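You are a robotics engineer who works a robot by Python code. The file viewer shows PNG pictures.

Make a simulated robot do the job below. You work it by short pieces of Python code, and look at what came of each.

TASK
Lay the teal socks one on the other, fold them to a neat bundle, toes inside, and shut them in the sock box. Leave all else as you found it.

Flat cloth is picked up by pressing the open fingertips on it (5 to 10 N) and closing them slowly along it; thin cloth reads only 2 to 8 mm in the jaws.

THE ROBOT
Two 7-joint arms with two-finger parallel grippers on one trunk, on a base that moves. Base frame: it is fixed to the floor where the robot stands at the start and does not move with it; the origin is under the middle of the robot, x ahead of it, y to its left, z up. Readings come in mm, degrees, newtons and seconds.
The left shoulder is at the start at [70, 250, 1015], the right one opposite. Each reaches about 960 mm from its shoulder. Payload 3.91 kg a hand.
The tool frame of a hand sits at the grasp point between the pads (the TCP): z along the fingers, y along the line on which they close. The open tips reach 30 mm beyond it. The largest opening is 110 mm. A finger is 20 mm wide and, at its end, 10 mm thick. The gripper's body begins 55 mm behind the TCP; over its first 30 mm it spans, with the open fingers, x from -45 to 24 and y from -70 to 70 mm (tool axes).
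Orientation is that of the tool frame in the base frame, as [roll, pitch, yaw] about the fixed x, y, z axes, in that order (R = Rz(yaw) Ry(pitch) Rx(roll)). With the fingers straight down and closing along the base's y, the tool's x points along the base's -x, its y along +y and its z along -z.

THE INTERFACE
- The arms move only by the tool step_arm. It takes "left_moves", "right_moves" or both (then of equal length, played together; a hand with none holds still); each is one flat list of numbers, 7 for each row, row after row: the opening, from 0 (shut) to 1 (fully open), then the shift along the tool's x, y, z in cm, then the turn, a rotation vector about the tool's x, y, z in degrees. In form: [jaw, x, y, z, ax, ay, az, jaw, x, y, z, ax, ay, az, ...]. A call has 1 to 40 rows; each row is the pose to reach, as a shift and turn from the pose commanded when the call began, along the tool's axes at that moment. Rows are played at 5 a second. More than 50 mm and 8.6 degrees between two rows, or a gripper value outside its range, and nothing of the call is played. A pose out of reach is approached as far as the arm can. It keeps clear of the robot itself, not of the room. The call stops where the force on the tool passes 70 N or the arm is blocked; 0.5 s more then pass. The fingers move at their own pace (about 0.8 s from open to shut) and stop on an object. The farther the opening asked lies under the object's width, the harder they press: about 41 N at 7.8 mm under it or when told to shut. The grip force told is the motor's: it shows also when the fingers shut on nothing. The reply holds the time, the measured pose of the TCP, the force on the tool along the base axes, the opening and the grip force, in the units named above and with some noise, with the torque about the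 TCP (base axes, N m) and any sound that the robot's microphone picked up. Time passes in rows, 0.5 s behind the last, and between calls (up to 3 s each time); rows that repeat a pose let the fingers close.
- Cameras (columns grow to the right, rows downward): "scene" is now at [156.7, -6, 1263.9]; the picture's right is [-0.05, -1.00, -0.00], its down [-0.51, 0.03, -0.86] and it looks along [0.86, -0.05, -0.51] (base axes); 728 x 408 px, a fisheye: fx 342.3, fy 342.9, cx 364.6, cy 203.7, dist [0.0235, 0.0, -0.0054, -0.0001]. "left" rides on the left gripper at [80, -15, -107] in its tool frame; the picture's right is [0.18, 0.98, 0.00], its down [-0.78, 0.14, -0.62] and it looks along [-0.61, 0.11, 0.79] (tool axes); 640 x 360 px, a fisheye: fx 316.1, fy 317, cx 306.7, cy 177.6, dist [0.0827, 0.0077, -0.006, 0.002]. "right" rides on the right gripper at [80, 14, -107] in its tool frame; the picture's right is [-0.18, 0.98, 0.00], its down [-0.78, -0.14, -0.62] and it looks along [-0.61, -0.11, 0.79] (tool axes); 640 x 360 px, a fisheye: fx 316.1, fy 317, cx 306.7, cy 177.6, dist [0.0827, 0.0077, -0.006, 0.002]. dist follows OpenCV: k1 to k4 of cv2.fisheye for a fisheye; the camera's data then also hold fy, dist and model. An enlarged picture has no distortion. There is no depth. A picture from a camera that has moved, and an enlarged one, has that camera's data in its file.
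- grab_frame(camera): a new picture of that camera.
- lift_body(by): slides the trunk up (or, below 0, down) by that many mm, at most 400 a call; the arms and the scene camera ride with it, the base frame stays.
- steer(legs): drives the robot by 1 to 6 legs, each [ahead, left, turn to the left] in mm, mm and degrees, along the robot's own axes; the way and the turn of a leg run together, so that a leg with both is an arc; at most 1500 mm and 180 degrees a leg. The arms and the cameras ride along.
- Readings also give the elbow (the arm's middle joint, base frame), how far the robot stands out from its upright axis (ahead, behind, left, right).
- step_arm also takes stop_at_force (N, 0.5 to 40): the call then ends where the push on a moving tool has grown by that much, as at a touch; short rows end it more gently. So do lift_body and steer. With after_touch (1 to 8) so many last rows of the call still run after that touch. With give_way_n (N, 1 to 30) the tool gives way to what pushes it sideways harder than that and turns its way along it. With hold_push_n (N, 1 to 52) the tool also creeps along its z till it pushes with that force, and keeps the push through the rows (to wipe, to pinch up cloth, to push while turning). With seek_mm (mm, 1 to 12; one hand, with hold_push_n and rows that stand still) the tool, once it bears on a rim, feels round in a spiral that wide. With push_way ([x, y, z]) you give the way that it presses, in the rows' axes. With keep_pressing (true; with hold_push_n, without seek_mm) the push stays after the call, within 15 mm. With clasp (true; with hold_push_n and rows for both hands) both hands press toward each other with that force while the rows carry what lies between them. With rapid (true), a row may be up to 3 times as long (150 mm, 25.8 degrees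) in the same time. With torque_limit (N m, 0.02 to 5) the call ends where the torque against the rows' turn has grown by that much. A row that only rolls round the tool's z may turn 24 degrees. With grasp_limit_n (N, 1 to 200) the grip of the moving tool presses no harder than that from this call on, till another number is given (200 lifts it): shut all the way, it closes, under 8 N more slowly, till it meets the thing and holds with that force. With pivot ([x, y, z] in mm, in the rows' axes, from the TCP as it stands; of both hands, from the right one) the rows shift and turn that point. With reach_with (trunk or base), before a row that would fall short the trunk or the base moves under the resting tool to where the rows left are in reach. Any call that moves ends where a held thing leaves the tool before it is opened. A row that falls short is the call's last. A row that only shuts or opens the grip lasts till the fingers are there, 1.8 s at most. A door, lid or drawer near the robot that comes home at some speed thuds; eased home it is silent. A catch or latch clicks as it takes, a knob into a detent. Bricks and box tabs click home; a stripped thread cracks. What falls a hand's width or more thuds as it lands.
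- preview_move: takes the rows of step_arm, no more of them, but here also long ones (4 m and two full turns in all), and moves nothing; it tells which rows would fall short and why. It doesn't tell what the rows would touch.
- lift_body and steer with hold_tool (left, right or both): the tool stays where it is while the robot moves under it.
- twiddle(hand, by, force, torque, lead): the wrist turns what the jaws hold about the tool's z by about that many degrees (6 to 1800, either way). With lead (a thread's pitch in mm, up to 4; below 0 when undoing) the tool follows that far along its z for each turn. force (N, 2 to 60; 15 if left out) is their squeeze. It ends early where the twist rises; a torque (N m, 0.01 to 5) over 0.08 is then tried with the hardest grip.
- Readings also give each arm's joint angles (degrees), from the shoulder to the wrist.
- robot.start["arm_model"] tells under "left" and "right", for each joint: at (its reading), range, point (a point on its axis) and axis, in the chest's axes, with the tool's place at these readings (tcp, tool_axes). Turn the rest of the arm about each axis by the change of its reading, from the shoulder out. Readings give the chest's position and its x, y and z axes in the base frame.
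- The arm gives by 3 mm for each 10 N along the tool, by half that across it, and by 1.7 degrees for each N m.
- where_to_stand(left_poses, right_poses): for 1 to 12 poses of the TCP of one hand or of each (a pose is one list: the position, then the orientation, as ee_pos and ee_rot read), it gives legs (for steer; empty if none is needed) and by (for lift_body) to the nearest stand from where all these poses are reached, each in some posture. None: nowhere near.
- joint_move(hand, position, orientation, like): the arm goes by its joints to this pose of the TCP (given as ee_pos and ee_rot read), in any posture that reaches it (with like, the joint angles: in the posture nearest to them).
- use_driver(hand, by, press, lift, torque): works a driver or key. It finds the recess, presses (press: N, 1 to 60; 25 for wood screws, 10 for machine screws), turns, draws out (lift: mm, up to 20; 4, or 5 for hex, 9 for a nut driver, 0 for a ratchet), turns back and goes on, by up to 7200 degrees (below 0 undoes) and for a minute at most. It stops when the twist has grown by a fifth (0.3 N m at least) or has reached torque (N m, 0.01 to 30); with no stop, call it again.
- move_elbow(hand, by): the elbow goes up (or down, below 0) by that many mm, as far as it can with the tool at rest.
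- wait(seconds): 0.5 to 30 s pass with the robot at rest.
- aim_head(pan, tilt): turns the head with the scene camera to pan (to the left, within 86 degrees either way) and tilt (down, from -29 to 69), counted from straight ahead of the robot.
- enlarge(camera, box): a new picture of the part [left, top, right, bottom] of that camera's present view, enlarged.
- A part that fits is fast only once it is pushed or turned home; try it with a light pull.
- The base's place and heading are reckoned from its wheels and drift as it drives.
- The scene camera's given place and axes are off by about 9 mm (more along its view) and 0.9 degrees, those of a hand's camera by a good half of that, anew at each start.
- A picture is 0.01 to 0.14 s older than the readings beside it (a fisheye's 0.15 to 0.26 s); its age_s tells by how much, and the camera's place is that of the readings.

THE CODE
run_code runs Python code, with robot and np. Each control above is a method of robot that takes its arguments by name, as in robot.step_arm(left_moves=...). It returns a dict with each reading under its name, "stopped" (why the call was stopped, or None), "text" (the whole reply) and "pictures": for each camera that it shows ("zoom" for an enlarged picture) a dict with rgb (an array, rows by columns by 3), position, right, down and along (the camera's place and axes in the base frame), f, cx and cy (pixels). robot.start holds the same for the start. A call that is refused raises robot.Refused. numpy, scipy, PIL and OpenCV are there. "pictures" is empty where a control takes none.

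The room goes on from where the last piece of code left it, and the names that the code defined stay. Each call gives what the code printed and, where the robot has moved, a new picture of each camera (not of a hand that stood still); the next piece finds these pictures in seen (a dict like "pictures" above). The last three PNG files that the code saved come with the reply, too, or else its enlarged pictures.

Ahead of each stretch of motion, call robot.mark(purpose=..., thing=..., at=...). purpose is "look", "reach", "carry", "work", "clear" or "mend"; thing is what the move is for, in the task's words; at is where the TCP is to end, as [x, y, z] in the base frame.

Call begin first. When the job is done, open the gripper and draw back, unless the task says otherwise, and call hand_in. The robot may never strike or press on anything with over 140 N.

Request:
begin()

```text
The code runs in /workdir/runs/start0.
t: 0.0
left_ee_pos: [641.2, 231.6, 968.1]
left_ee_rot: [180.0, -0.1, -180.0]
left_contact_force: [-0.1, 0.6, 0.9]
left_wrist_torque: [0.0, 0.0, -0.02]
left_opening: 110.0
left_grasp_force: 0.1
left_joint angles: [93.5, 38.6, -73.4, 87.2, 91.8, -108.8, 49.4]
left_elbow: [393.7, 486.3, 1041.5]
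right_ee_pos: [609.5, -323.9, 949.6]
right_ee_rot: [-180.0, 0.0, 179.9]
right_contact_force: [0.3, 0.1, -1.2]
right_wrist_torque: [0.04, -0.01, -0.02]
right_opening: 110.0
right_grasp_force: 0.0
right_joint angles: [88.9, 50.7, -69.3, 94.0, -89.5, 109.7, -136.7]
right_elbow: [336.6, -546.9, 1016.4]
trunk travel left (down, up): [-450.0, 490.0]
robot x, y, heading: [-2.3, -1.0, -0.0]
stands out: [697.0, 290.0, 566.0, 630.0]
chest position: [4.3, -0.4, 1015.1]
chest axes: [[1.0, 0.0, -0.0043], [0.0, 1.0, 0.0003], [0.0043, -0.0003, 1.0]]
head pan, tilt: [-3.1, 30.2]
at 0 s; pictures: scene, right, left
```

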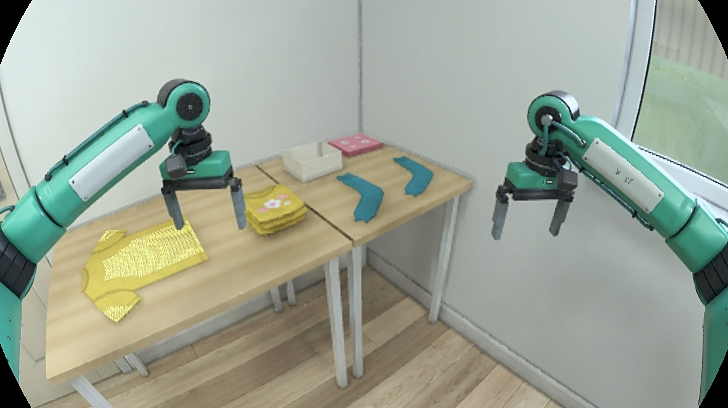

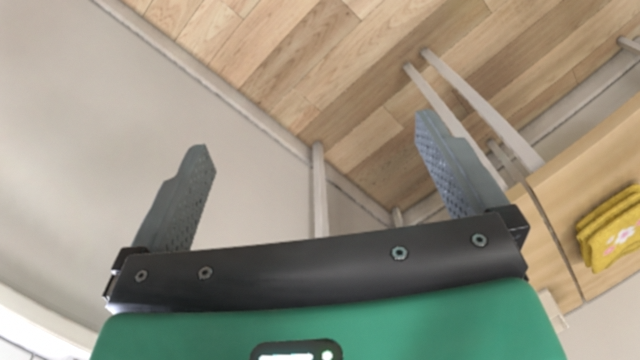

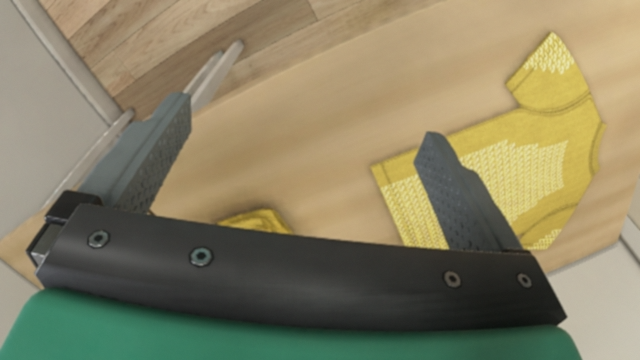

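```python
print(robot.start.keys())
for k,v in robot.start.items():
    if k not in('pictures','text'): print(k,v)
p=robot.start['pictures']['scene']
print({k:v for k,v in p.items() if k!='rgb'})
z1=robot.enlarge(camera='scene',box=[270,120,470,240])
z2=robot.enlarge(camera='scene',box=[275,125,395,192])
z3=robot.enlarge(camera='scene',box=[325,145,455,230])
print({k:v for k,v in z1['pictures']['zoom'].items() if k!='rgb'}, z1['pictures']['zoom']['rgb'].shape)
```

```text
dict_keys(['stopped', 'text', 't', 'left_ee_pos', 'left_ee_rot', 'left_contact_force', 'left_wrist_torque', 'left_opening', 'left_grasp_force', 'left_joint angles', 'left_elbow', 'right_ee_pos', 'right_ee_rot', 'right_contact_force', 'right_wrist_torque', 'right_opening', 'right_grasp_force', 'right_joint angles', 'right_elbow', 'trunk travel left (down, up)', 'robot x, y, heading', 'stands out', 'chest position', 'chest axes', 'head pan, tilt', 'pictures', 'arm_model'])
stopped None
t 0.0
left_ee_pos [641.2, 231.6, 968.1]
left_ee_rot [180.0, -0.1, -180.0]
left_contact_force [-0.1, 0.6, 0.9]
left_wrist_torque [0.0, 0.0, -0.02]
left_opening 110.0
left_grasp_force 0.1
left_joint angles [93.5, 38.6, -73.4, 87.2, 91.8, -108.8, 49.4]
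left_elbow [393.7, 486.3, 1041.5]
right_ee_pos [609.5, -323.9, 949.6]
right_ee_rot [-180.0, 0.0, 179.9]
right_contact_force [0.3, 0.1, -1.2]
right_wrist_torque [0.04, -0.01, -0.02]
right_opening 110.0
right_grasp_force 0.0
right_joint angles [88.9, 50.7, -69.3, 94.0, -89.5, 109.7, -136.7]
right_elbow [336.6, -546.9, 1016.4]
trunk travel left (down, up) [-450.0, 490.0]
robot x, y, heading [-2.3, -1.0, -0.0]
stands out [697.0, 290.0, 566.0, 630.0]
chest position [4.3, -0.4, 1015.1]
chest axes [[1.0, 0.0, -0.0043], [0.0, 1.0, 0.0003], [0.0043, -0.0003, 1.0]]
head pan, tilt [-3.1, 30.2]
arm_model {'left': {'at': [93.52, 38.56, -73.36, 87.23, 91.8, -108.8, 49.36], 'range': [[-66.0, 170.0], [-23.0, 147.0], [-147.0, 147.0], [2.0, 144.0], [-164.0, 164.0], [-115.0, 115.0], [-172.0, 172.0]], 'point': [[65.6, 174.7, 0.6], [65.6, 250.3, 0.5], [159.3, 325.1, 6.7], [389.3, 484.7, 27.5], [477.0, 412.9, 66.9], [631.6, 232.2, 149.3], [632.0, 232.2, 94.3]], 'axis': [[0.0, -1.0, 0.0003], [-0.0656, 0.0003, 0.9978], [-0.7802, -0.6234, -0.0511], [0.241, -0.2242, -0.9443], [-0.6142, 0.7181, -0.3272], [-0.7587, -0.6515, -0.0056], [-0.0076, 0.0003, 1.0]], 'slides': [False, False, False, False, False, False, False], 'tcp': [633.0, 232.1, -40.7], 'tool_axes': [[-1.0, -0.0001, -0.0076], [-0.0001, 1.0, -0.0003], [0.0076, -0.0003, -1.0]]}, 'right': {'at': [88.86, 50.72, -69.33, 94.03, -89.45, 109.66, -136.68], 'range': [[-66.0, 170.0], [-23.0, 147.0], [-147.0, 147.0], [2.0, 144.0], [-164.0, 164.0], [-115.0, 115.0], [-172.0, 172.0]], 'point': [[65.6, -174.1, 0.7], [65.6, -249.7, 0.7], [141.6, -342.5, -0.5], [333.5, -547.4, 3.7], [428.0, -485.6, 44.4], [599.9, -323.2, 130.2], [600.3, -323.2, 75.2]], 'axis': [[0.0, -1.0, 0.0003], [-0.0157, -0.0003, -0.9999], [0.6331, -0.774, -0.0097], [-0.2586, -0.2232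, 0.9399], [0.6833, 0.6455, 0.3413], [-0.6853, 0.7283, -0.0054], [0.0075, -0.0004, -1.0]], 'slides': [False, False, False, False, False, False, False], 'tcp': [601.4, -323.3, -59.8], 'tool_axes': [[-1.0, 0.0011, -0.0075], [0.0011, 1.0, -0.0004], [0.0075, -0.0004, -1.0]]}}
{'position': array([ 156.7,   -6. , 1263.9]), 'right': array([-5.440e-02, -9.985e-01, -1.000e-04]), 'down': array([-0.5059,  0.0277, -0.8621]), 'along': array([ 0.8609, -0.0469, -0.5067]), 'f': 342.3, 'cx': 364.6, 'cy': 203.7, 'fy': 342.9, 'dist': array([ 0.0235,  0.    , -0.0054, -0.0001]), 'model': 'fisheye', 'age_s': 0.237}
{'position': array([ 156.7,   -6. , 1263.9]), 'right': array([-5.440e-02, -9.985e-01, -1.000e-04]), 'down': array([-0.5059,  0.0277, -0.8621]), 'along': array([ 0.8609, -0.0469, -0.5067]), 'f': 1189.4, 'cx': 343.2, 'cy': 451.3, 'age_s': 0.237} (728, 728, 3)
at 0 s; pictures: 002_zoom.png, 003_zoom.png, 004_zoom.png
```

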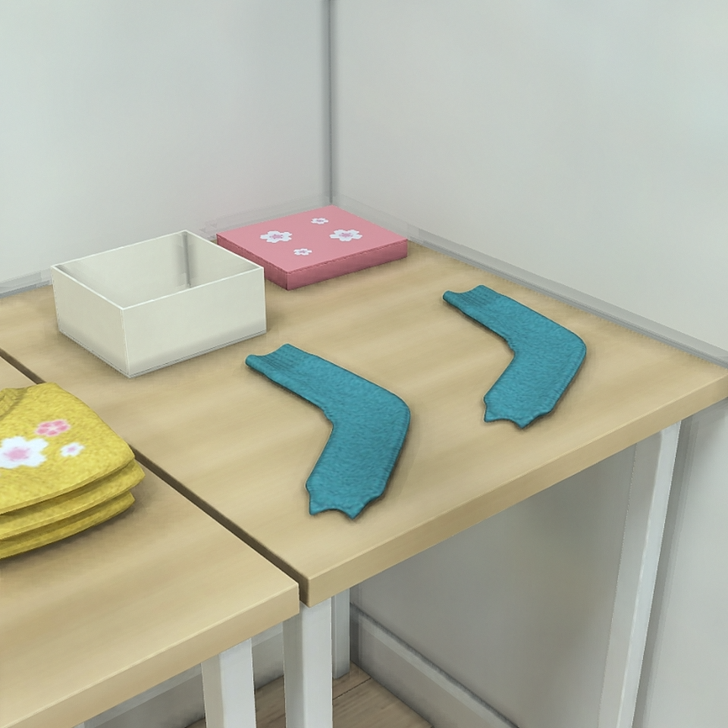

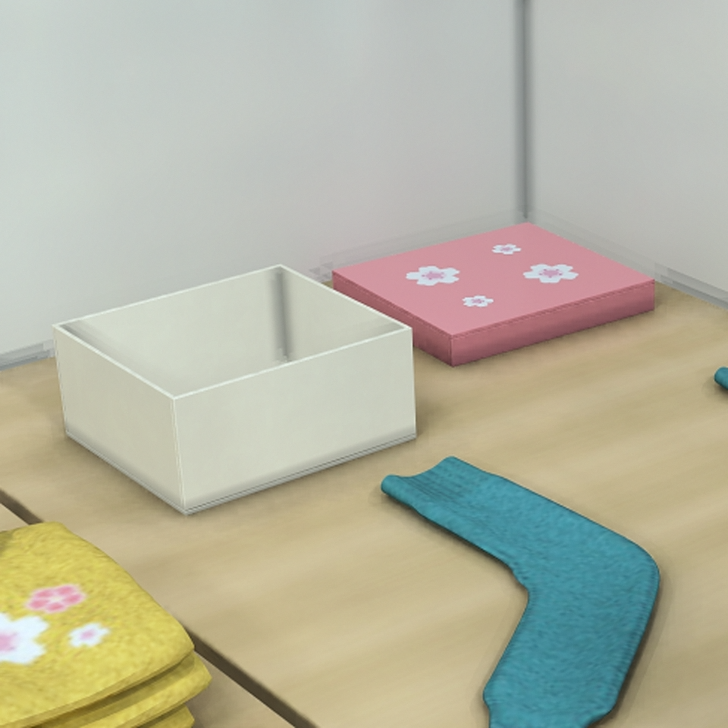

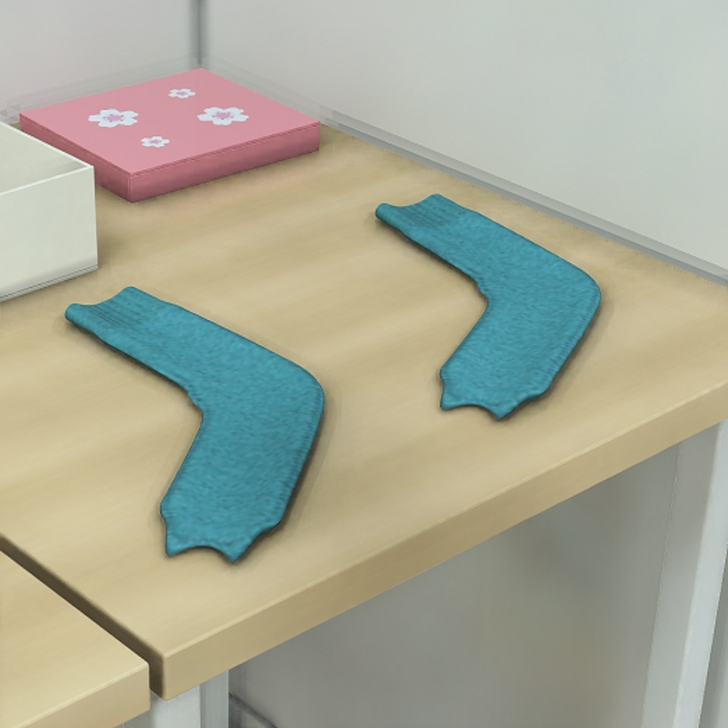

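```python
import cv2
from PIL import Image
from scipy.spatial.transform import Rotation as Rot
np.set_printoptions(precision=1,suppress=True,linewidth=150)
def ray(p,u,v):
    fx=p['f'];fy=p.get('fy',fx)
    x=(u-p['cx'])/fx;y=(v-p['cy'])/fy
    if p.get('model')=='fisheye':
        td=np.hypot(x,y);k=p['dist'];t=td
        for i in range(20):
            f=t*(1+k[0]*t**2+k[1]*t**4+k[2]*t**6+k[3]*t**8)-td
            df=1+3*k[0]*t**2+5*k[1]*t**4+7*k[2]*t**6+9*k[3]*t**8
            t-=f/df
        d=np.array([x/td*np.sin(t),y/td*np.sin(t),np.cos(t)]) if td>1e-9 else np.array([0,0,1.])
    else: d=np.array([x,y,1.])
    w=d[0]*np.array(p['right'])+d[1]*np.array(p['down'])+d[2]*np.array(p['along'])
    return w/np.linalg.norm(w)
def onz(p,u,v,z):
    d=ray(p,u,v);o=np.array(p['position']);return o+d*(z-o[2])/d[2]
def proj(p,P):
    P=np.asarray(P,float);q=P-np.array(p['position'])
    X=q@np.array(p['right']);Y=q@np.array(p['down']);Z=q@np.array(p['along'])
    fx=p['f'];fy=p.get('fy',fx)
    if p.get('model')=='fisheye':
        r=np.hypot(X,Y);t=np.arctan2(r,Z);k=p['dist']
        td=t*(1+k[0]*t**2+k[1]*t**4+k[2]*t**6+k[3]*t**8)
        s=td/np.maximum(r,1e-9);return np.stack([p['cx']+fx*X*s,p['cy']+fy*Y*s],-1)
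    return np.stack([p['cx']+fx*X/Z,p['cy']+fy*Y/Z],-1)
def tri(obs):
    A=np.zeros((3,3));b=np.zeros(3)
    for p,u,v in obs:
        d=ray(p,u,v);M=np.eye(3)-np.outer(d,d);A+=M;b+=M@np.array(p['position'])
    X=np.linalg.solve(A,b)
    return X,[float(np.linalg.norm(np.cross(X-np.array(p['position']),ray(p,u,v)))) for p,u,v in obs]
S0=robot.start['pictures']['scene'];L0=robot.start['pictures']['left'];R0=robot.start['pictures']['right']
Z1=z1['pictures']['zoom'];Z2=z2['pictures']['zoom'];Z3=z3['pictures']['zoom']
for n,uv in dict(leg1=(342,387),leg2=(357,375),leg3=(433,321),wallR1=(445,322),wallR2=(560,407),corner=(367,263)).items():
    print(n,onz(S0,*uv,0))
print('shirt corner',tri([(S0,209,259),(L0,371,166)]))
print('sleeve',tri([(S0,118,322),(L0,553,31)]))
print('table corner',tri([(S0,354,243),(R0,524,180)]))
za=robot.enlarge(camera='scene',box=[290,200,490,400])
zb=robot.enlarge(camera='scene',box=[40,180,280,408])
```

```text
leg1 [863.8  46.3   0. ]
leg2 [919.6 -16.2   0. ]
leg3 [1189.5 -387.8    0. ]
wallR1 [1176.7 -444.3    0. ]
wallR2 [ 632.2 -828.6    0. ]
corner [1641.8 -100.5    0. ]
shirt corner (array([771.4, 336.5, 759.6]), [1.4053198285148703, 1.405319828514822])
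sleeve (array([554.4, 494.9, 756. ]), [0.778635746495812, 0.7786357464956759])
table corner (array([866.1, -19.4, 719.1]), [8.595581591659913, 8.595581591660048])
at 0 s; pictures: 005_zoom.png, 006_zoom.png
```

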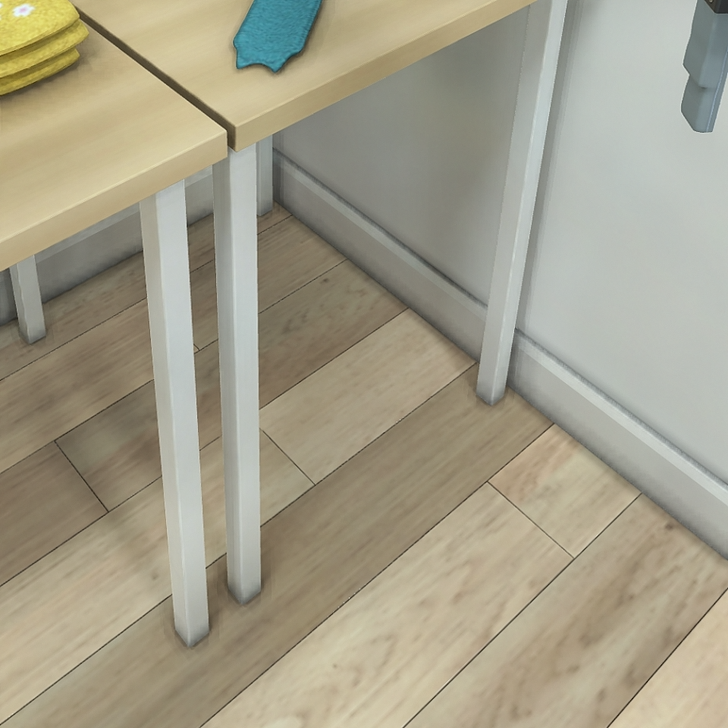

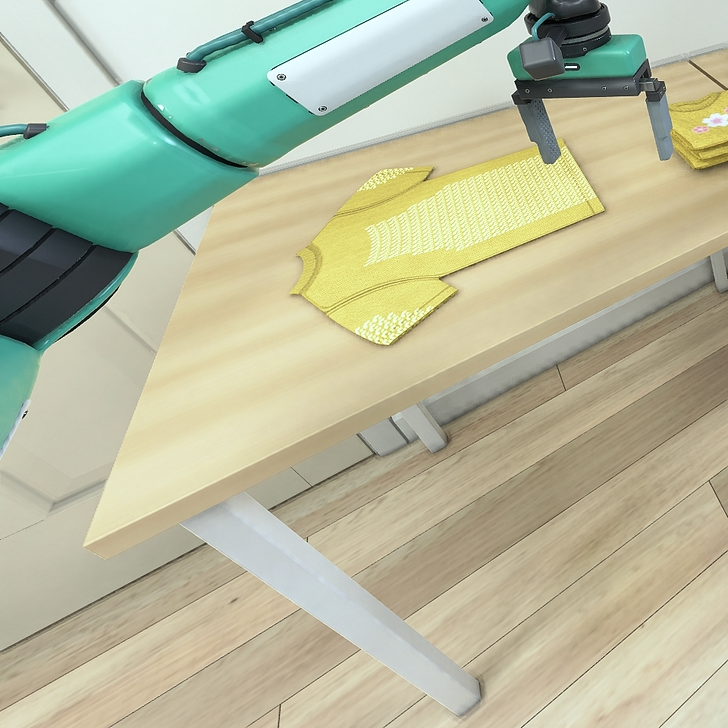

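```python
ZT=755
Za=za['pictures']['zoom'];Zb=zb['pictures']['zoom']
pts=dict(t2_fl=(Z1,308,580),t2_fr=(S0,472,181),t1_fr=(Z1,298,583),t1_fl=(Zb,84,545),t1_bl=(Zb,215,205),t2_bl=(S0,257,166),t2_r1=(Z1,727,368),t2_r2=(Z1,412,242),
 box_n=(Z2,186,514),box_r=(Z2,416,436),box_l=(Z2,65,433),lid_n=(Z2,452,366),lid_r=(Z2,654,309),
 A_cuffL=(Z3,66,315),A_cuffR=(Z3,133,290),A_heel=(Z3,325,395),A_in=(Z3,200,412),A_toeL=(Z3,168,555),A_toeR=(Z3,235,562),
 B_cuffL=(Z3,376,212),B_cuffR=(Z3,438,196),B_heel=(Z3,601,292),B_in=(Z3,487,300),B_toeL=(Z3,443,410),B_toeR=(Z3,499,420))
W={}
for n,(p,u,v) in pts.items():
    W[n]=onz(p,u,v,ZT);print(n,W[n])
e=W['t2_fr']-W['t1_fl'];print(np.degrees(np.arctan2(e[1],e[0])))
e=W['t2_fr']-W['t2_fl'];print(np.degrees(np.arctan2(e[1],e[0])))
for n,uv in dict(w1=(292,215),w2=(408,308),w3=(553,424),w4=(641,492),w5=(727,560),leg1=(191,646),leg2=(243,604),leg3=(490,405)).items(): print(n,onz(Za,*uv,0))
print('tleg',onz(Zb,462,716,0))
```

```text
t2_fl [841.8 -18.2 755. ]
t2_fr [1154.4 -429.3  755. ]
t1_fr [838.7 -11.  755. ]
t1_fl [376.8 609.9 755. ]
t1_bl [819.3 935.4 755. ]
t2_bl [1323.1  336.7  755. ]
t2_r1 [1158.6 -429.   755. ]
t2_r2 [1513.9 -163.   755. ]
box_n [1168.7  140.4  755. ]
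box_r [1265.7   12.1  755. ]
box_l [1281.7  224.4  755. ]
lid_n [1373.   -11.1  755. ]
lid_r [1466.9 -152.5  755. ]
A_cuffL [1196.8   31.5  755. ]
A_cuffR [1230.4  -10.3  755. ]
A_heel [1085.6 -117.2  755. ]
A_in [1069.6  -45.3  755. ]
A_toeL [925.9 -22.9 755. ]
A_toeR [917.9 -55.5 755. ]
B_cuffL [1346.4 -179.7  755. ]
B_cuffR [1372.4 -226.8  755. ]
B_heel [1211.3 -305.2  755. ]
B_in [1203.7 -231.3  755. ]
B_toeL [1064.5 -181.4  755. ]
B_toeR [1051.5 -210.7  755. ]
-53.19320446283889
-52.75544657444909
w1 [1594.7 -129.2    0. ]
w2 [1365.1 -296.6    0. ]
w3 [1136.3 -463.8    0. ]
w4 [1024.3 -549.6    0. ]
w5 [ 925.4 -622.9    0. ]
leg1 [856.3  44.    0. ]
leg2 [902.6 -18.1   0. ]
leg3 [1173.3 -382.7    0. ]
tleg [425.  625.9   0. ]
at 0 s; pictures: none, as the robot has not moved
```

```python
TH=np.radians(36.9)
U=np.array([np.cos(TH),np.sin(TH),0]);V=np.array([-np.sin(TH),np.cos(TH),0]);Zv=np.array([0,0,1.])
def T(P): P=np.asarray(P,float);return np.stack([P@U,P@V,P[...,2]],-1)
def B(u,v,z): return u*U+v*V+z*Zv
for n in W: print(n,T(W[n]))
# heights
def height(p,foot,u,v):
    d=ray(p,u,v);o=np.array(p['position']);t=((foot-o)[:2]@d[:2])/(d[:2]@d[:2]);return o+t*d
print('box top',T(height(Z2,W['box_n'],175,399)),T(height(Z2,W['box_r'],411,327)),T(height(Z2,W['box_l'],53,325)))
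print('lid top',T(height(Z2,W['lid_n'],451,335)),T(height(Z2,W['lid_r'],654,280)))
print([T(onz(Z2,*uv,779)) for uv in [(451,335),(654,280),(527,222),(332,268)]])
print([T(onz(Z2,*uv,827)) for uv in [(175,399),(411,327),(280,264),(53,325)]])
r=robot.preview_move(right_moves=[1,-10,0,10,0,0,0]);print(r)
def rpy(R): return list(Rot.from_matrix(R).as_euler('xyz',degrees=True))
print(robot.where_to_stand(left_poses=[list(B(940,-970,790))+[180,0,180]],right_poses=[list(B(740,-810,790))+[180,0,180]]))
```

```text
t2_fl [ 662.3 -520.   755. ]
t2_fr [  665.4 -1036.4   755. ]
t1_fr [ 664.1 -512.3  755. ]
t1_fl [667.5 261.5 755. ]
t1_bl [1216.8  256.1  755. ]
t2_bl [1260.2 -525.2  755. ]
t2_r1 [  668.9 -1038.7   755. ]
t2_r2 [ 1112.8 -1039.3   755. ]
box_n [1018.9 -589.5  755. ]
box_r [1019.5 -750.3  755. ]
box_l [1159.7 -590.1  755. ]
lid_n [1091.3 -833.3  755. ]
lid_r [ 1081.5 -1002.7   755. ]
A_cuffL [ 976.  -693.4  755. ]
A_cuffR [ 977.8 -747.   755. ]
A_heel [ 797.8 -745.5  755. ]
A_in [ 828.2 -678.5  755. ]
A_toeL [ 726.7 -574.3  755. ]
A_toeR [ 700.7 -595.5  755. ]
B_cuffL [ 968.8 -952.1  755. ]
B_cuffR [  961.3 -1005.4   755. ]
B_heel [ 785.4 -971.4  755. ]
B_in [ 823.7 -907.7  755. ]
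B_toeL [ 742.3 -784.2  755. ]
B_toeR [ 714.3 -799.8  755. ]
box top [1018.8 -589.8  824.7] [1019.8 -749.8  825. ] [1159.1 -591.3  824.4]
lid top [1091.4 -833.2  776.5] [ 1081.9 -1002.3   776.1]
[array([1086.4, -829.4,  779. ]), array([1076.2, -997. ,  779. ]), array([ 1225.4, -1007.5,   779. ]), array([1237.4, -841.7,  779. ])]
[array([1014. , -587.2,  827. ]), array([1015.7, -746.8,  827. ]), array([1154. , -747.3,  827. ]), array([1152.9, -588.4,  827. ])]
{'stopped': None, 'text': 'every row is in reach', 'every row is in reach': '', 'pictures': {}}
{'stopped': None, 'text': 'legs: [[675.0, -300.0, 0.0]]\nby: 0.0', 'legs': [[675.0, -300.0, 0.0]], 'by': 0.0, 'pictures': {}}
at 0 s; pictures: scene
```

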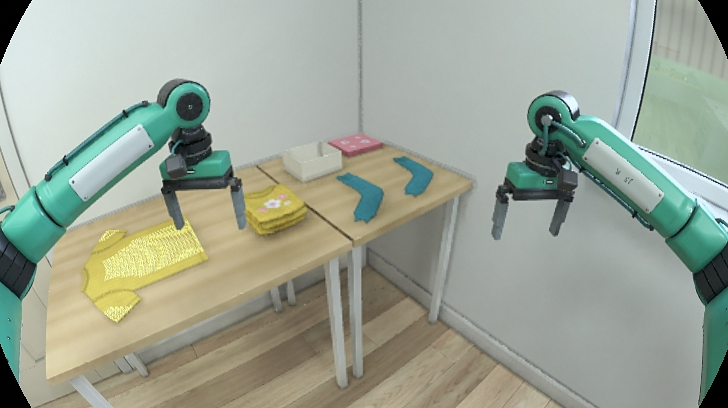

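```python
AM=robot.start['arm_model']
def fk(side,q):
    m=AM[side];R=np.eye(3);t=np.zeros(3);P=[];A=[]
    for i in range(7):
        p=np.array(m['point'][i]);a=np.array(m['axis'][i]);a=a/np.linalg.norm(a)
        P.append(R@p+t);A.append(R@a)
        Ri=Rot.from_rotvec(a*np.radians(q[i]-m['at'][i])).as_matrix()
        t=R@(p-Ri@p)+t;R=R@Ri
    return R@np.array(m['tcp'])+t,R@np.array(m['tool_axes']).T,np.array(P),np.array(A)
for s in('left','right'):
    p,R,P,A=fk(s,[0]*7);print(s,p,'\n',P,'\n',A.round(2),'\n',R)
def ik(side,p,R,q0,iters=100):
    q=np.array(q0,float);rg=np.array(AM[side]['range'])
    for it in range(iters):
        pc,Rc,P,A=fk(side,q)
        e=np.r_[(p-pc)/1000,0.3*Rot.from_matrix(R@Rc.T).as_rotvec()]
        if np.linalg.norm(e)<2e-4: break
        J=np.vstack([np.cross(A,(pc-P)/1000).T,0.3*A.T])
        free=np.ones(7)
        for k in range(3):
            Jf=J*free
            dq=np.degrees(Jf.T@np.linalg.solve(Jf@Jf.T+1e-4*np.eye(6),e))
            bad=((q>=rg[:,1]-1e-6)&(dq>0))|((q<=rg[:,0]+1e-6)&(dq<0))
            if not bad.any():break
            free[bad]=0
        dq*=min(1,8/max(1e-9,np.abs(dq).max()))
        q=np.clip(q+dq,rg[:,0],rg[:,1])
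    return q,np.linalg.norm(e)*1000,P
```

```text
left [  69.6  250.  -959.5] 
 [[  65.6  174.7    0.6]
 [  65.5  250.3    0.6]
 [  66.1  250.2 -119.5]
 [  87.2  250.2 -399.4]
 [  67.8  250.1 -517.8]
 [  68.9  250.1 -769.5]
 [  69.1  250.1 -824.5]] 
 [[ 0. -1.  0.]
 [ 1.  0.  0.]
 [-0.  0.  1.]
 [ 0. -1.  0.]
 [-0.  0.  1.]
 [ 0. -1.  0.]
 [-0.  0.  1.]] 
 [[-1.  0.  0.]
 [ 0.  1. -0.]
 [-0. -0. -1.]]
right [  69.8 -250.  -959.2] 
 [[  65.6 -174.1    0.7]
 [  65.6 -249.7    0.7]
 [  66.  -249.7 -119.2]
 [  87.3 -249.8 -399.2]
 [  67.8 -249.8 -517.6]
 [  68.9 -249.9 -769.2]
 [  69.2 -250.  -824.2]] 
 [[ 0. -1.  0.]
 [-1. -0. -0.]
 [ 0. -0. -1.]
 [-0. -1.  0.]
 [ 0. -0. -1.]
 [-0. -1.  0.]
 [ 0. -0. -1.]] 
 [[-1.  0.  0.]
 [ 0.  1. -0.]
 [-0. -0. -1.]]
at 0 s; pictures: none, as the robot has not moved
```

```python
robot.mark(purpose='look',thing='room for the base at the table',at=[609.5,-323.9,949.6])
r=robot.aim_head(pan=0,tilt=66);print(r['text'])
```

```text
t: 1.4
left_ee_pos: [641.3, 231.3, 968.2]
left_ee_rot: [180.0, -0.1, -180.0]
left_contact_force: [-0.5, -1.1, 0.2]
left_wrist_torque: [0.02, 0.0, 0.02]
left_opening: 110.0
left_grasp_force: 0.1
left_joint angles: [93.5, 38.5, -73.4, 87.2, 91.8, -108.9, 49.4]
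left_elbow: [393.7, 486.3, 1041.5]
right_ee_pos: [609.6, -324.2, 949.5]
right_ee_rot: [-180.0, 0.0, 179.9]
right_contact_force: [-0.4, -0.3, 0.5]
right_wrist_torque: [0.01, -0.03, 0.0]
right_opening: 110.0
right_grasp_force: 0.0
right_joint angles: [88.9, 50.7, -69.3, 94.0, -89.4, 109.7, -136.7]
right_elbow: [336.6, -546.9, 1016.4]
trunk travel left (down, up): [-450.0, 490.0]
robot x, y, heading: [-2.3, -1.0, -0.0]
stands out: [697.0, 290.0, 566.0, 630.0]
chest position: [4.3, -0.4, 1015.1]
chest axes: [[1.0, 0.0, -0.0043], [0.0, 1.0, 0.0003], [0.0043, -0.0003, 1.0]]
head pan, tilt: [0.1, 65.9]
at 1 s; pictures: scene
```

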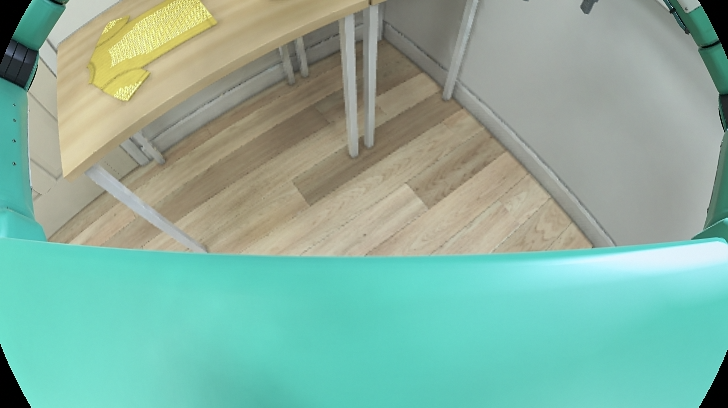

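```python
S1=seen['scene'];print(S1['position'],onz(S1,364,256,0),onz(S1,364,256,300),onz(S1,364,256,1100))
print([T(onz(S1,*uv,0)) for uv in[(353,157),(369,149),(446,101),(594,247),(520,165)]])
def Rz(d): return Rot.from_euler('z',d,degrees=True).as_matrix()
def toolR(xdir,zdir=(0,0,-1)):
    z=np.array(zdir,float);z/=np.linalg.norm(z);x=np.array(xdir,float);x=x-z*(x@z);x/=np.linalg.norm(x);return np.column_stack([x,np.cross(z,x),z])
def postures(side,p,R,step=5):
    # p,R in chest frame; analytic swivel sweep; returns list of (swivel,q,elbow)
    s=1 if side=='left' else -1
    Sh=np.array([65.6,s*250,0.6]);Wr=p-190*R[:,2];d=Wr-Sh;D=np.linalg.norm(d)
    a=np.hypot(400,21);b=np.hypot(370,19)
    if D>a+b-1:return []
    n=d/D;x=(a*a-b*b+D*D)/(2*D);rr=np.sqrt(a*a-x*x)
    dn=np.array([0,0,-1.]);dn=dn-n*(dn@n);dn/=np.linalg.norm(dn);out=np.cross(n,dn)*s
    res=[]
    for sw in np.arange(-30,181,step):
        E=Sh+x*n+rr*(np.cos(np.radians(sw))*dn+np.sin(np.radians(sw))*out)
        f=(Wr-E)/b;j6=np.degrees(np.arccos(f@R[:,2]))
        ua=(E-Sh)/a;j2=np.degrees(np.arcsin(s*ua[1]))
        if j6<110 and j2>-18: res.append((sw,j6,E))
    return res
def chk(side,st,p,R,zc):
    u0,v0,h=st;Rb=Rz(h);o=np.array([u0,v0,zc])
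    res=postures(side,Rb.T@(np.array(p,float)-o),Rb.T@R)
    return [(sw,round(j6),(Rb@E+o).round()) for sw,j6,E in res]
Rv=toolR([0,1,0])
for st in[(340,-480,-15),(340,-480,-30),(350,-500,0)]:
  for zc in(1100,1200):
    print(st,zc)
    for side,p in[('right',(935,-972,785)),('right',(935,-972,885)),('right',(748,-818,785)),('right',(748,-818,885)),('left',(748,-818,785)),('left',(935,-972,785)),('right',(1120,-900,805))]:
        r_=chk(side,st,p,Rv,zc);print('  ',side,p,r_[0] if r_ else None,[x for x in r_ if x[0]==60])
```

```text
[ 120.    -0.4 1210.5] [446.6   2.6   0. ] [365.7   1.9 300. ] [ 149.8   -0.1 1100. ]
[array([ 721.7, -480.7,    0. ]), array([ 713.4, -557.5,    0. ]), array([  716.3, -1015. ,     0. ]), array([ -222.8, -1053.8,     0. ]), array([  263.6, -1049. ,     0. ])]
(340, -480, -15) 1100
   right (935, -972, 785) (np.int64(-30), 108, array([ 659., -754.,  860.])) [(np.int64(60), 96, array([  570., -1020.,   934.]))]
   right (935, -972, 885) (np.int64(50), 110, array([  589., -1012.,   950.])) [(np.int64(60), 105, array([  582., -1033.,   980.]))]
   right (748, -818, 785) (np.int64(55), 109, array([  467., -1028.,   856.])) [(np.int64(60), 105, array([  471., -1044.,   878.]))]
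   right (748, -818, 885) (np.int64(65), 110, array([  506., -1069.,   950.])) []
   left (748, -818, 785) (np.int64(50), 102, array([ 751., -455.,  899.])) [(np.int64(60), 97, array([ 773., -451.,  929.]))]
   left (935, -972, 785) None []
   right (1120, -900, 805) None []
(340, -480, -15) 1200
   right (935, -972, 785) (np.int64(-30), 96, array([ 636., -757.,  933.])) [(np.int64(60), 87, array([ 566., -997.,  996.]))]
   right (935, -972, 885) (np.int64(-30), 108, array([ 659., -754.,  960.])) [(np.int64(60), 96, array([  570., -1020.,  1034.]))]
   right (748, -818, 785) (np.int64(35), 108, array([ 415., -931.,  858.])) [(np.int64(60), 95, array([  443., -1026.,   943.]))]
   right (748, -818, 885) (np.int64(55), 109, array([  467., -1028.,   956.])) [(np.int64(60), 105, array([  471., -1044.,   978.]))]
   left (748, -818, 785) (np.int64(45), 93, array([ 717., -449.,  954.])) [(np.int64(60), 87, array([ 750., -448.,  991.]))]
   left (935, -972, 785) None []
   right (1120, -900, 805) None []
(340, -480, -30) 1100
   right (935, -972, 785) (np.int64(-25), 100, array([ 618., -792.,  909.])) [(np.int64(60), 91, array([ 565., -967.,  965.]))]
   right (935, -972, 885) (np.int64(30), 109, array([ 588., -927.,  954.])) [(np.int64(60), 100, array([ 570., -981., 1010.]))]
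   right (748, -818, 785) (np.int64(50), 110, array([ 444., -990.,  850.])) [(np.int64(60), 103, array([  449., -1020.,   890.]))]
   right (748, -818, 885) (np.int64(65), 108, array([  477., -1043.,   960.])) []
   left (748, -818, 785) (np.int64(45), 108, array([ 791., -469.,  859.])) [(np.int64(60), 100, array([ 832., -463.,  910.]))]
   left (935, -972, 785) None []
   right (1120, -900, 805) None []
(340, -480, -30) 1200
   right (935, -972, 785) (np.int64(-30), 87, array([ 609., -796.,  996.])) [(np.int64(60), 81, array([ 571., -936., 1033.]))]
   right (935, -972, 885) (np.int64(-25), 100, array([ 618., -792., 1009.])) [(np.int64(60), 91, array([ 565., -967., 1065.]))]
   right (748, -818, 785) (np.int64(25), 110, array([ 403., -873.,  851.])) [(np.int64(60), 93, array([  428., -1003.,   953.]))]
   right (748, -818, 885) (np.int64(50), 110, array([ 444., -990.,  950.])) [(np.int64(60), 103, array([  449., -1020.,   990.]))]
   left (748, -818, 785) (np.int64(5), 107, array([ 626., -486.,  864.])) [(np.int64(60), 90, array([ 811., -453.,  972.]))]
   left (935, -972, 785) None []
   right (1120, -900, 805) None []
(350, -500, 0) 1100
   right (935, -972, 785) (np.int64(45), 108, array([  587., -1019.,   858.])) [(np.int64(60), 100, array([  581., -1060.,   909.]))]
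   right (935, -972, 885) (np.int64(60), 109, array([  600., -1075.,   956.])) [(np.int64(60), 109, array([  600., -1075.,   956.]))]
   right (748, -818, 785) (np.int64(60), 107, array([  495., -1066.,   868.])) [(np.int64(60), 107, array([  495., -1066.,   868.]))]
   right (748, -818, 885) (np.int64(70), 107, array([  541., -1106.,   968.])) []
   left (748, -818, 785) None []
   left (935, -972, 785) None []
   right (1120, -900, 805) (np.int64(-30), 99, array([ 781., -763.,  937.])) [(np.int64(60), 92, array([ 751., -934.,  983.]))]
(350, -500, 0) 1200
   right (935, -972, 785) (np.int64(-30), 103, array([ 668., -729.,  890.])) [(np.int64(60), 91, array([  571., -1039.,   971.]))]
   right (935, -972, 885) (np.int64(45), 108, array([  587., -1019.,   958.])) [(np.int64(60), 100, array([  581., -1060.,  1009.]))]
   right (748, -818, 785) (np.int64(35), 110, array([ 422., -942.,  849.])) [(np.int64(60), 96, array([  460., -1048.,   936.]))]
   right (748, -818, 885) (np.int64(60), 107, array([  495., -1066.,   968.])) [(np.int64(60), 107, array([  495., -1066.,   968.]))]
   left (748, -818, 785) None []
   left (935, -972, 785) None []
   right (1120, -900, 805) (np.int64(-30), 87, array([ 771., -779., 1017.])) [(np.int64(60), 82, array([ 754., -903., 1050.]))]
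at 1 s; pictures: none, as the robot has not moved
```

```python
def tiltR(xdir,tilt):
    # fingers lean toward -x_tool by tilt (body leans to the camera side)
    return toolR(xdir)@Rot.from_euler('y',-tilt,degrees=True).as_matrix()
print(tiltR([0,1,0],15).round(2))
for st in[(330,-480,-37),(330,-520,-37),(320,-520,-45)]:
  for zc in(1200,1260):
    print(st,zc)
    for side,p,xd in[('left',(935,-972,785),(0,1,0)),('left',(935,-972,885),(0,1,0)),('left',(945,-719,785),(0,1,0)),('right',(748,-818,785),(-.89,-.46,0)),('right',(748,-818,885),(-.89,-.46,0)),('right',(735,-608,885),(-.89,-.46,0))]:
      s=''
      for tl in(0,15):
        r_=chk(side,st,p,tiltR(xd,tl),zc);s+=f' | {tl}: '+(f'{r_[0][0]} {r_[0][1]} {r_[0][2]}' if r_ else 'None')
      print('  ',side,p,s)
```

```text
[[ 0.   1.   0. ]
 [ 1.   0.  -0.3]
 [-0.3  0.  -1. ]]
(330, -480, -37) 1200
   left (935, -972, 785)  | 0: None | 15: -5 70 [ 727. -621. 1021.]
   left (935, -972, 885)  | 0: None | 15: 0 85 [ 731. -617. 1020.]
   left (945, -719, 785)  | 0: -20 105 [ 639. -533.  879.] | 15: -25 99 [ 617. -529.  870.]
   right (748, -818, 785)  | 0: 15 110 [ 399. -819.  851.] | 15: -15 102 [ 394. -687.  836.]
   right (748, -818, 885)  | 0: 50 108 [ 431. -971.  961.] | 15: 20 109 [ 396. -864.  865.]
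   right (735, -608, 885)  | 0: 50 108 [ 509. -877.  958.] | 15: 20 110 [ 429. -785.  858.]
(330, -480, -37) 1260
   left (935, -972, 785)  | 0: None | 15: None
   left (935, -972, 885)  | 0: None | 15: 0 77 [ 729. -615. 1074.]
   left (945, -719, 785)  | 0: -25 96 [ 626. -536.  936.] | 15: -25 91 [ 612. -516.  920.]
   right (748, -818, 785)  | 0: -10 102 [ 402. -709.  898.] | 15: -15 93 [ 377. -687.  889.]
   right (748, -818, 885)  | 0: 35 109 [ 409. -908.  955.] | 15: -10 107 [ 402. -712.  898.]
   right (735, -608, 885)  | 0: 35 109 [ 463. -827.  952.] | 15: 0 105 [ 374. -692.  887.]
(330, -520, -37) 1200
   left (935, -972, 785)  | 0: 5 79 [ 738. -666. 1043.] | 15: -10 79 [ 702. -634.  963.]
   left (935, -972, 885)  | 0: 0 96 [ 733. -664. 1034.] | 15: -5 92 [ 715. -639.  978.]
   left (945, -719, 785)  | 0: -25 106 [ 620. -574.  873.] | 15: -25 102 [ 610. -556.  860.]
   right (748, -818, 785)  | 0: 20 109 [ 401. -868.  854.] | 15: -10 101 [ 378. -735.  828.]
   right (748, -818, 885)  | 0: 50 108 [ 445. -997.  959.] | 15: 20 110 [ 401. -890.  862.]
   right (735, -608, 885)  | 0: 50 108 [ 525. -891.  961.] | 15: 20 109 [ 439. -806.  861.]
(330, -520, -37) 1260
   left (935, -972, 785)  | 0: None | 15: -15 69 [ 705. -639. 1031.]
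   left (935, -972, 885)  | 0: 0 88 [ 732. -663. 1090.] | 15: -10 85 [ 702. -638. 1027.]
   left (945, -719, 785)  | 0: -25 98 [ 614. -560.  923.] | 15: -30 93 [ 595. -560.  919.]
   right (748, -818, 785)  | 0: -10 102 [ 396. -735.  896.] | 15: -15 93 [ 366. -713.  886.]
   right (748, -818, 885)  | 0: 35 109 [ 418. -936.  953.] | 15: -10 107 [ 394. -737.  895.]
   right (735, -608, 885)  | 0: 35 109 [ 477. -845.  955.] | 15: 0 104 [ 379. -718.  890.]
(320, -520, -45) 1200
   left (935, -972, 785)  | 0: -30 88 [ 684. -700.  990.] | 15: -25 84 [ 665. -670.  942.]
   left (935, -972, 885)  | 0: -20 102 [ 693. -702.  999.] | 15: -20 97 [ 677. -680.  959.]
   left (945, -719, 785)  | 0: -30 106 [ 606. -610.  872.] | 15: -30 103 [ 598. -595.  861.]
   right (748, -818, 785)  | 0: 5 108 [ 396. -792.  861.] | 15: -5 99 [ 367. -754.  842.]
   right (748, -818, 885)  | 0: 45 109 [ 425. -957.  957.] | 15: 10 110 [ 394. -830.  867.]
   right (735, -608, 885)  | 0: 55 103 [ 501. -882.  990.] | 15: 25 105 [ 426. -811.  884.]
(320, -520, -45) 1260
   left (935, -972, 785)  | 0: -30 78 [ 705. -693. 1055.] | 15: -30 75 [ 666. -670. 1002.]
   left (935, -972, 885)  | 0: -25 94 [ 685. -699. 1050.] | 15: -25 89 [ 664. -677. 1009.]
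   left (945, -719, 785)  | 0: -30 98 [ 600. -595.  922.] | 15: -30 95 [ 590. -580.  911.]
   right (748, -818, 785)  | 0: 0 100 [ 386. -769.  913.] | 15: -5 90 [ 352. -752.  895.]
   right (748, -818, 885)  | 0: 25 110 [ 404. -877.  950.] | 15: 0 104 [ 376. -778.  908.]
   right (735, -608, 885)  | 0: 45 102 [ 469. -854.  996.] | 15: 15 100 [ 386. -771.  913.]
at 1 s; pictures: none, as the robot has not moved
```

```python
from scipy.optimize import least_squares
def swivel_elbow(side,p,R,sw):
    s=1 if side=='left' else -1
    Sh=np.array([65.6,s*250,0.6]);Wr=p-190*R[:,2];d=Wr-Sh;D=np.linalg.norm(d)
    a=np.hypot(400,21);b=np.hypot(370,19);D=min(D,a+b-1)
    n=d/np.linalg.norm(d);x=(a*a-b*b+D*D)/(2*D);rr=np.sqrt(a*a-x*x)
    dn=np.array([0,0,-1.]);dn=dn-n*(dn@n);dn/=np.linalg.norm(dn);out=np.cross(n,dn)*s
    return Sh+x*n+rr*(np.cos(np.radians(sw))*dn+np.sin(np.radians(sw))*out)
def iksw(side,p,R,sw,q0=None):
    E=swivel_elbow(side,p,R,sw)
    if q0 is None:q0=AM[side]['at']
    def f(q):
        pc,Rc,P,A=fk(side,q)
        return np.r_[pc-p,200*Rot.from_matrix(R@Rc.T).as_rotvec(),0.1*(P[3]-E)]
    s=least_squares(f,q0);return s.x,np.abs(s.fun[:6]).max()
def inchest(st,zc,p,R):
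    Rb=Rz(st[2]);return Rb.T@(np.array(p,float)-[st[0],st[1],zc]),Rb.T@R
st=(320,-500,-45);zc=1230
for side,p,xd,tl,sw in[('left',(935,-972,785),(0,1,0),15,70),('left',(945,-719,785),(0,1,0),15,70),
   ('right',(748,-818,785),(-.89,-.46,0),15,35),('right',(748,-818,885),(-.89,-.46,0),15,35),('right',(735,-608,885),(-.89,-.46,0),15,35),('right',(735,-608,785),(-.89,-.46,0),15,35),
   ('right',(748,-818,785),(.89,.46,0),-15,35),('right',(748,-818,885),(.89,.46,0),-15,35),('right',(735,-608,885),(.89,.46,0),-15,35),('right',(735,-608,785),(.89,.46,0),-15,35)]:
    pc,Rc=inchest(st,zc,p,tiltR(xd,tl));q,e=iksw(side,pc,Rc,sw);print(side,p,xd,pc,q,round(e,1),fk(side,q)[2][3])
```

```text
left (935, -972, 785) (0, 1, 0) [ 768.6  101.1 -445. ] [ 62.2  11.7 -73.4  45.   67.2 -63.6 -14.1] 0.0 [ 419.1  312.3 -177.2]
left (945, -719, 785) (0, 1, 0) [ 596.8  287.1 -445. ] [ 38.4  45.9 -54.9  91.6  59.1 -70.3  -9.2] 0.0 [ 255.7  525.9 -219.3]
right (748, -818, 785) (-0.89, -0.46, 0) [ 527.5   77.8 -445. ] [  34.6    5.1  -55.9   86.4 -144.3   87.5 -195.3] 0.0 [ 303.1 -268.9 -321.2]
right (748, -818, 885) (-0.89, -0.46, 0) [ 527.5   77.8 -345. ] [  40.     4.3  -52.7   94.6 -140.1   99.2 -190.8] 0.0 [ 333.3 -263.7 -296.9]
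right (735, -608, 885) (-0.89, -0.46, 0) [ 369.8  217.1 -345. ] [  38.    -8.8  -71.    98.2 -146.2  100.3 -168.2] 0.0 [ 313.8 -169.7 -303.2]
right (735, -608, 785) (-0.89, -0.46, 0) [ 369.8  217.1 -445. ] [  33.1   -6.1  -75.5   90.  -150.7   88.  -171.6] 0.0 [ 287.3 -188.2 -327.1]
right (748, -818, 785) (0.89, 0.46, 0) [ 527.5   77.8 -445. ] [  34.6    5.1  -55.9   86.3 -144.3   87.5  -15.3] 0.0 [ 303.2 -268.7 -321.1]
right (748, -818, 885) (0.89, 0.46, 0) [ 527.5   77.8 -345. ] [  40.     4.3  -52.7   94.6 -140.1   99.2  -10.8] 0.0 [ 333.3 -263.6 -296.8]
right (735, -608, 885) (0.89, 0.46, 0) [ 369.8  217.1 -345. ] [  38.    -8.8  -71.    98.1 -146.2  100.3   11.8] 0.0 [ 313.8 -169.5 -303.2]
right (735, -608, 785) (0.89, 0.46, 0) [ 369.8  217.1 -445. ] [  33.1   -6.1  -75.5   89.9 -150.7   88.     8.4] 0.0 [ 287.3 -188.  -327. ]
at 1 s; pictures: none, as the robot has not moved
```

```python
last={}
def upd(r,show=True):
    last.update({k:v for k,v in r.items() if k not in('text','pictures')})
    if show:
        print('t',r.get('t'),'stopped:',r.get('stopped'))
        for s in('left','right'):
            if s+'_ee_pos' in r:
                print(' ',s,'T',T(r[s+'_ee_pos']),'rot',r[s+'_ee_rot'],'F',r[s+'_contact_force'],'open',r[s+'_opening'],'g',r[s+'_grasp_force'],'elbT',T(r[s+'_elbow']),'q',r[s+'_joint angles'])
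        known=('t:','left_','right_','trunk travel','chest','head pan')
        for l in r['text'].split('\n'):
            if not l.startswith(known):print('  ',l)
    return r
upd(robot.start,False)
robot.mark(purpose='reach',thing='teal socks',at=[609.5,-323.9,949.6])
r=upd(robot.lift_body(by=215,hold_tool='both'));print(r['chest position'],r['chest axes'])
```

```text
t 5.1 stopped: None
  left T [ 652.2 -200.4  968.6] rot [179.9, -0.1, -180.0] F [-0.2, 0.6, -0.2] open 110.0 g 0.0 elbT [ 601.9  168.6 1160.1] q [76.5, 40.8, -80.5, 90.3, 79.7, -90.6, 48.6]
  right T [ 292.8 -624.   947.9] rot [-180.0, -0.1, 179.9] F [-1.0, -1.6, -0.5] open 110.0 g 0.0 elbT [ -79.6 -633.3 1151.4] q [71.1, 52.5, -76.9, 95.5, -101.5, 89.0, -138.1]
   robot x, y, heading: [-2.3, -1.0, -0.0]
   stands out: [697.0, 290.0, 575.0, 635.0]
[4.4, 0.1, 1230.1] [[1.0, 0.0, -0.0041], [0.0, 1.0, 0.0003], [0.0041, -0.0003, 1.0]]
at 5 s; pictures: scene
```

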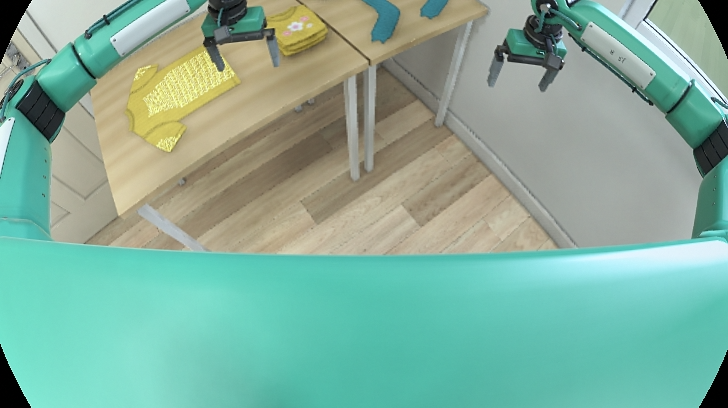

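```python
from scipy.spatial.transform import Slerp
def pose(s): return np.array(last[s+'_ee_pos'],float),Rot.from_euler('xyz',last[s+'_ee_rot'],degrees=True).as_matrix()
def dirv(a): return np.array([np.cos(np.radians(a)),np.sin(np.radians(a)),0])
def rows(s,wps,start=None):
    p0,R0=pose(s) if start is None else start
    out=[]
    for p,R,j in wps:
        out+= [float(j)]+list(map(float,R0.T@(np.asarray(p)-p0)/10))+list(map(float,Rot.from_matrix(R0.T@R).as_rotvec(degrees=True)))
    return out
def line(p0,R0,j0,p1,R1,j1,n,ease=True):
    sl=Slerp([0,1],Rot.from_matrix([R0,R1]));o=[]
    for i in range(1,n+1):
        t=i/n
        if ease:t=0.5*t+0.5*(3*t*t-2*t**3)
        o.append((np.asarray(p0)+(np.asarray(p1)-p0)*t,sl(t).as_matrix(),j0+(j1-j0)*t))
    return o
def nrows(p0,R0,p1,R1,mm=38,dg=6.5):
    return max(1,int(np.ceil(max(np.linalg.norm(np.asarray(p1)-p0)/mm,Rot.from_matrix(R0.T@R1).magnitude()*57.3/dg))))
def chestpose(p,R):
    C=np.array(last['chest axes']).T;return C.T@(np.asarray(p)-last['chest position']),C.T@R
pR=np.array([480,-110,885.]);RR=tiltR(dirv(72),-15)
q,e=iksw('right',*chestpose(pR,RR),28);print(q,e,fk('right',q)[2][3])
robot.mark(purpose='reach',thing='teal socks',at=pR.tolist())
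r=upd(robot.joint_move(hand='right',position=pR.tolist(),orientation=rpy(RR),like=q.tolist()))
pL=np.array([680,250,950.]);RL=tiltR(dirv(135),15)
p0,R0=pose('left')
robot.mark(purpose='reach',thing='teal socks',at=pL.tolist())
r=upd(robot.step_arm(left_moves=rows('left',line(p0,R0,1,pL,RL,0.5,nrows(p0,R0,pL,RL)))))
```

```text
[  21.2   18.3  -30.2  117.1 -140.9  110.   -25.6] 0.00023681138890196962 [ 221.4 -366.1 -349.4]
t 8.8 stopped: None
  left T [ 652.5 -200.2  969.1] rot [180.0, -0.1, -180.0] F [-0.3, 0.5, -0.6] open 110.0 g 0.0 elbT [ 601.3  168.1 1156.9] q [76.6, 40.8, -80.4, 90.3, 79.8, -90.7, 48.6]
  right T [ 317.9 -376.1  886.2] rot [179.9, -15.1, 72.1] F [0.3, 0.3, -1.2] open 110.0 g 0.0 elbT [ -51.8 -527.5  956. ] q [34.5, 33.2, -49.5, 118.0, -126.8, 95.4, -10.8]
   robot x, y, heading: [-2.3, -1.0, -0.0]
   stands out: [697.0, 290.0, 575.0, 540.0]
t 11.6 stopped: None
  left T [ 692.5 -206.6  949.3] rot [179.9, 14.8, 135.1] F [0.0, 0.8, -0.5] open 54.7 g 0.1 elbT [ 593.8  204.5 1147.2] q [73.1, 45.3, -78.9, 89.0, 78.5, -73.7, -2.2]
  right T [ 318.  -376.1  886.1] rot [179.9, -15.1, 72.1] F [1.0, -0.1, -0.4] open 110.0 g 0.0 elbT [ -55.5 -527.4  959. ] q [34.4, 33.2, -49.5, 117.8, -127.0, 95.2, -10.9]
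   left joints allow a turn about the tool's z of: [170.0, -180.0]
   robot x, y, heading: [-2.3, -1.0, -0.0]
   stands out: [724.0, 290.0, 600.0, 539.0]
at 12 s; pictures: scene, right, left
```

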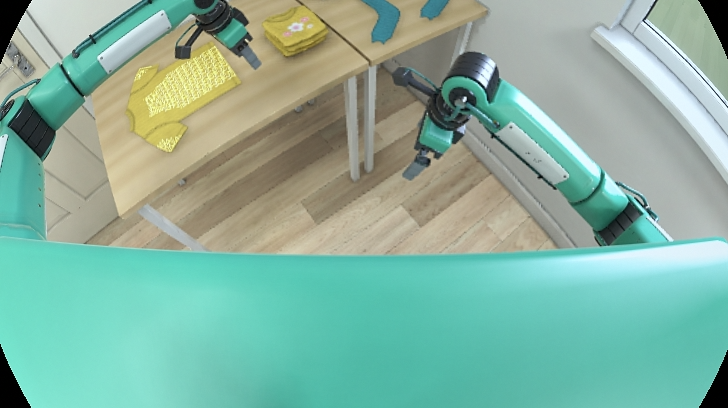

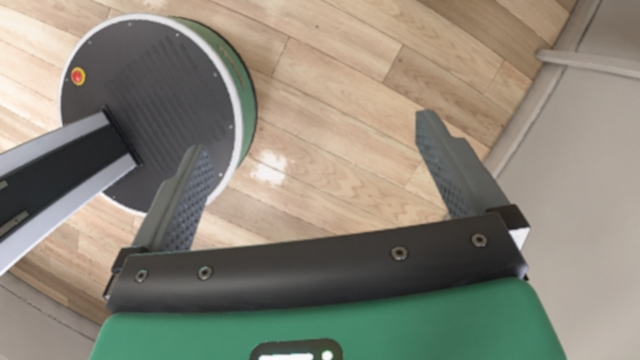

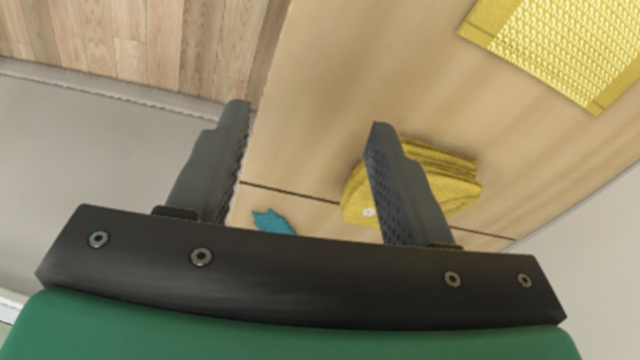

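```python
Rc_=seen['right']
for zz in(200,250,300):
    P=np.array([onz(Rc_,*uv,zz) for uv in[(62,100),(130,15),(190,30),(240,120),(225,180),(130,210)]])
    s=least_squares(lambda c:np.hypot(P[:,0]-c[0],P[:,1]-c[1])-c[2],[0,0,290]);print(zz,s.x)
robot.mark(purpose='reach',thing='teal socks',at=pR.tolist())
r=upd(robot.move_elbow(hand='right',by=-70));print(r['right_elbow'])
```

```text
200 [-35.8   5.4 300.2]
250 [ -2.2   0.9 281.7]
300 [ 31.3  -3.6 263.1]
t 12.6 stopped: None
  left T [ 692.3 -206.7  950.9] rot [179.9, 14.8, 135.1] F [0.7, -0.3, 0.5] open 54.7 g 0.2 elbT [ 596.7  203.8 1144.5] q [73.2, 45.3, -78.9, 89.0, 78.6, -73.8, -2.2]
  right T [ 317.  -375.9  885.9] rot [-180.0, -15.2, 72.1] F [0.3, 0.4, -0.6] open 110.0 g 0.1 elbT [ -44.2 -434.4  879.3] q [21.3, 19.1, -30.8, 117.9, -140.1, 109.6, -24.7]
   robot x, y, heading: [-2.3, -1.0, -0.0]
   stands out: [724.0, 290.0, 601.0, 449.0]
[225.5, -373.9, 879.3]
at 13 s; pictures: scene
```

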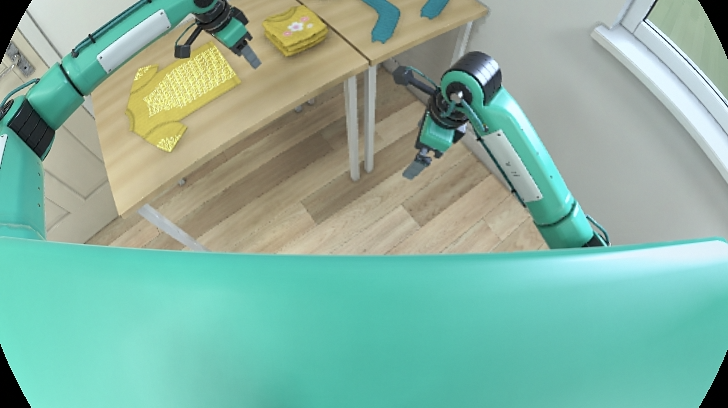

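```python
robot.mark(purpose='reach',thing='teal socks',at=B(630,-880,886).tolist())
r=upd(robot.steer(legs=[[585,-112,-8]]));print(T(np.array(r['robot x, y, heading'][:2]+[0])))
robot.mark(purpose='look',thing='teal socks',at=r['right_ee_pos'])
r=upd(robot.aim_head(pan=12,tilt=52),False)
```

```text
t 16.4 stopped: None
  left T [1013.9 -763.9  952.3] rot [179.8, 15.0, 126.5] F [-0.4, -0.4, 0.6] open 54.7 g 0.1 elbT [ 978.5 -343.1 1147.5] q [73.2, 45.4, -78.8, 89.1, 78.6, -73.8, -2.2]
  right T [ 616.8 -875.8  885.1] rot [179.8, -15.1, 63.6] F [0.5, 0.7, -0.1] open 110.0 g 0.1 elbT [ 250.9 -878.3  883.8] q [21.4, 19.2, -31.0, 118.1, -140.2, 109.7, -24.5]
   robot x, y, heading: [562.8, -151.4, -8.5]
   stands out: [723.0, 290.0, 601.0, 450.0]
[ 359.2 -459.     0. ]
at 18 s; pictures: scene, right, left
```

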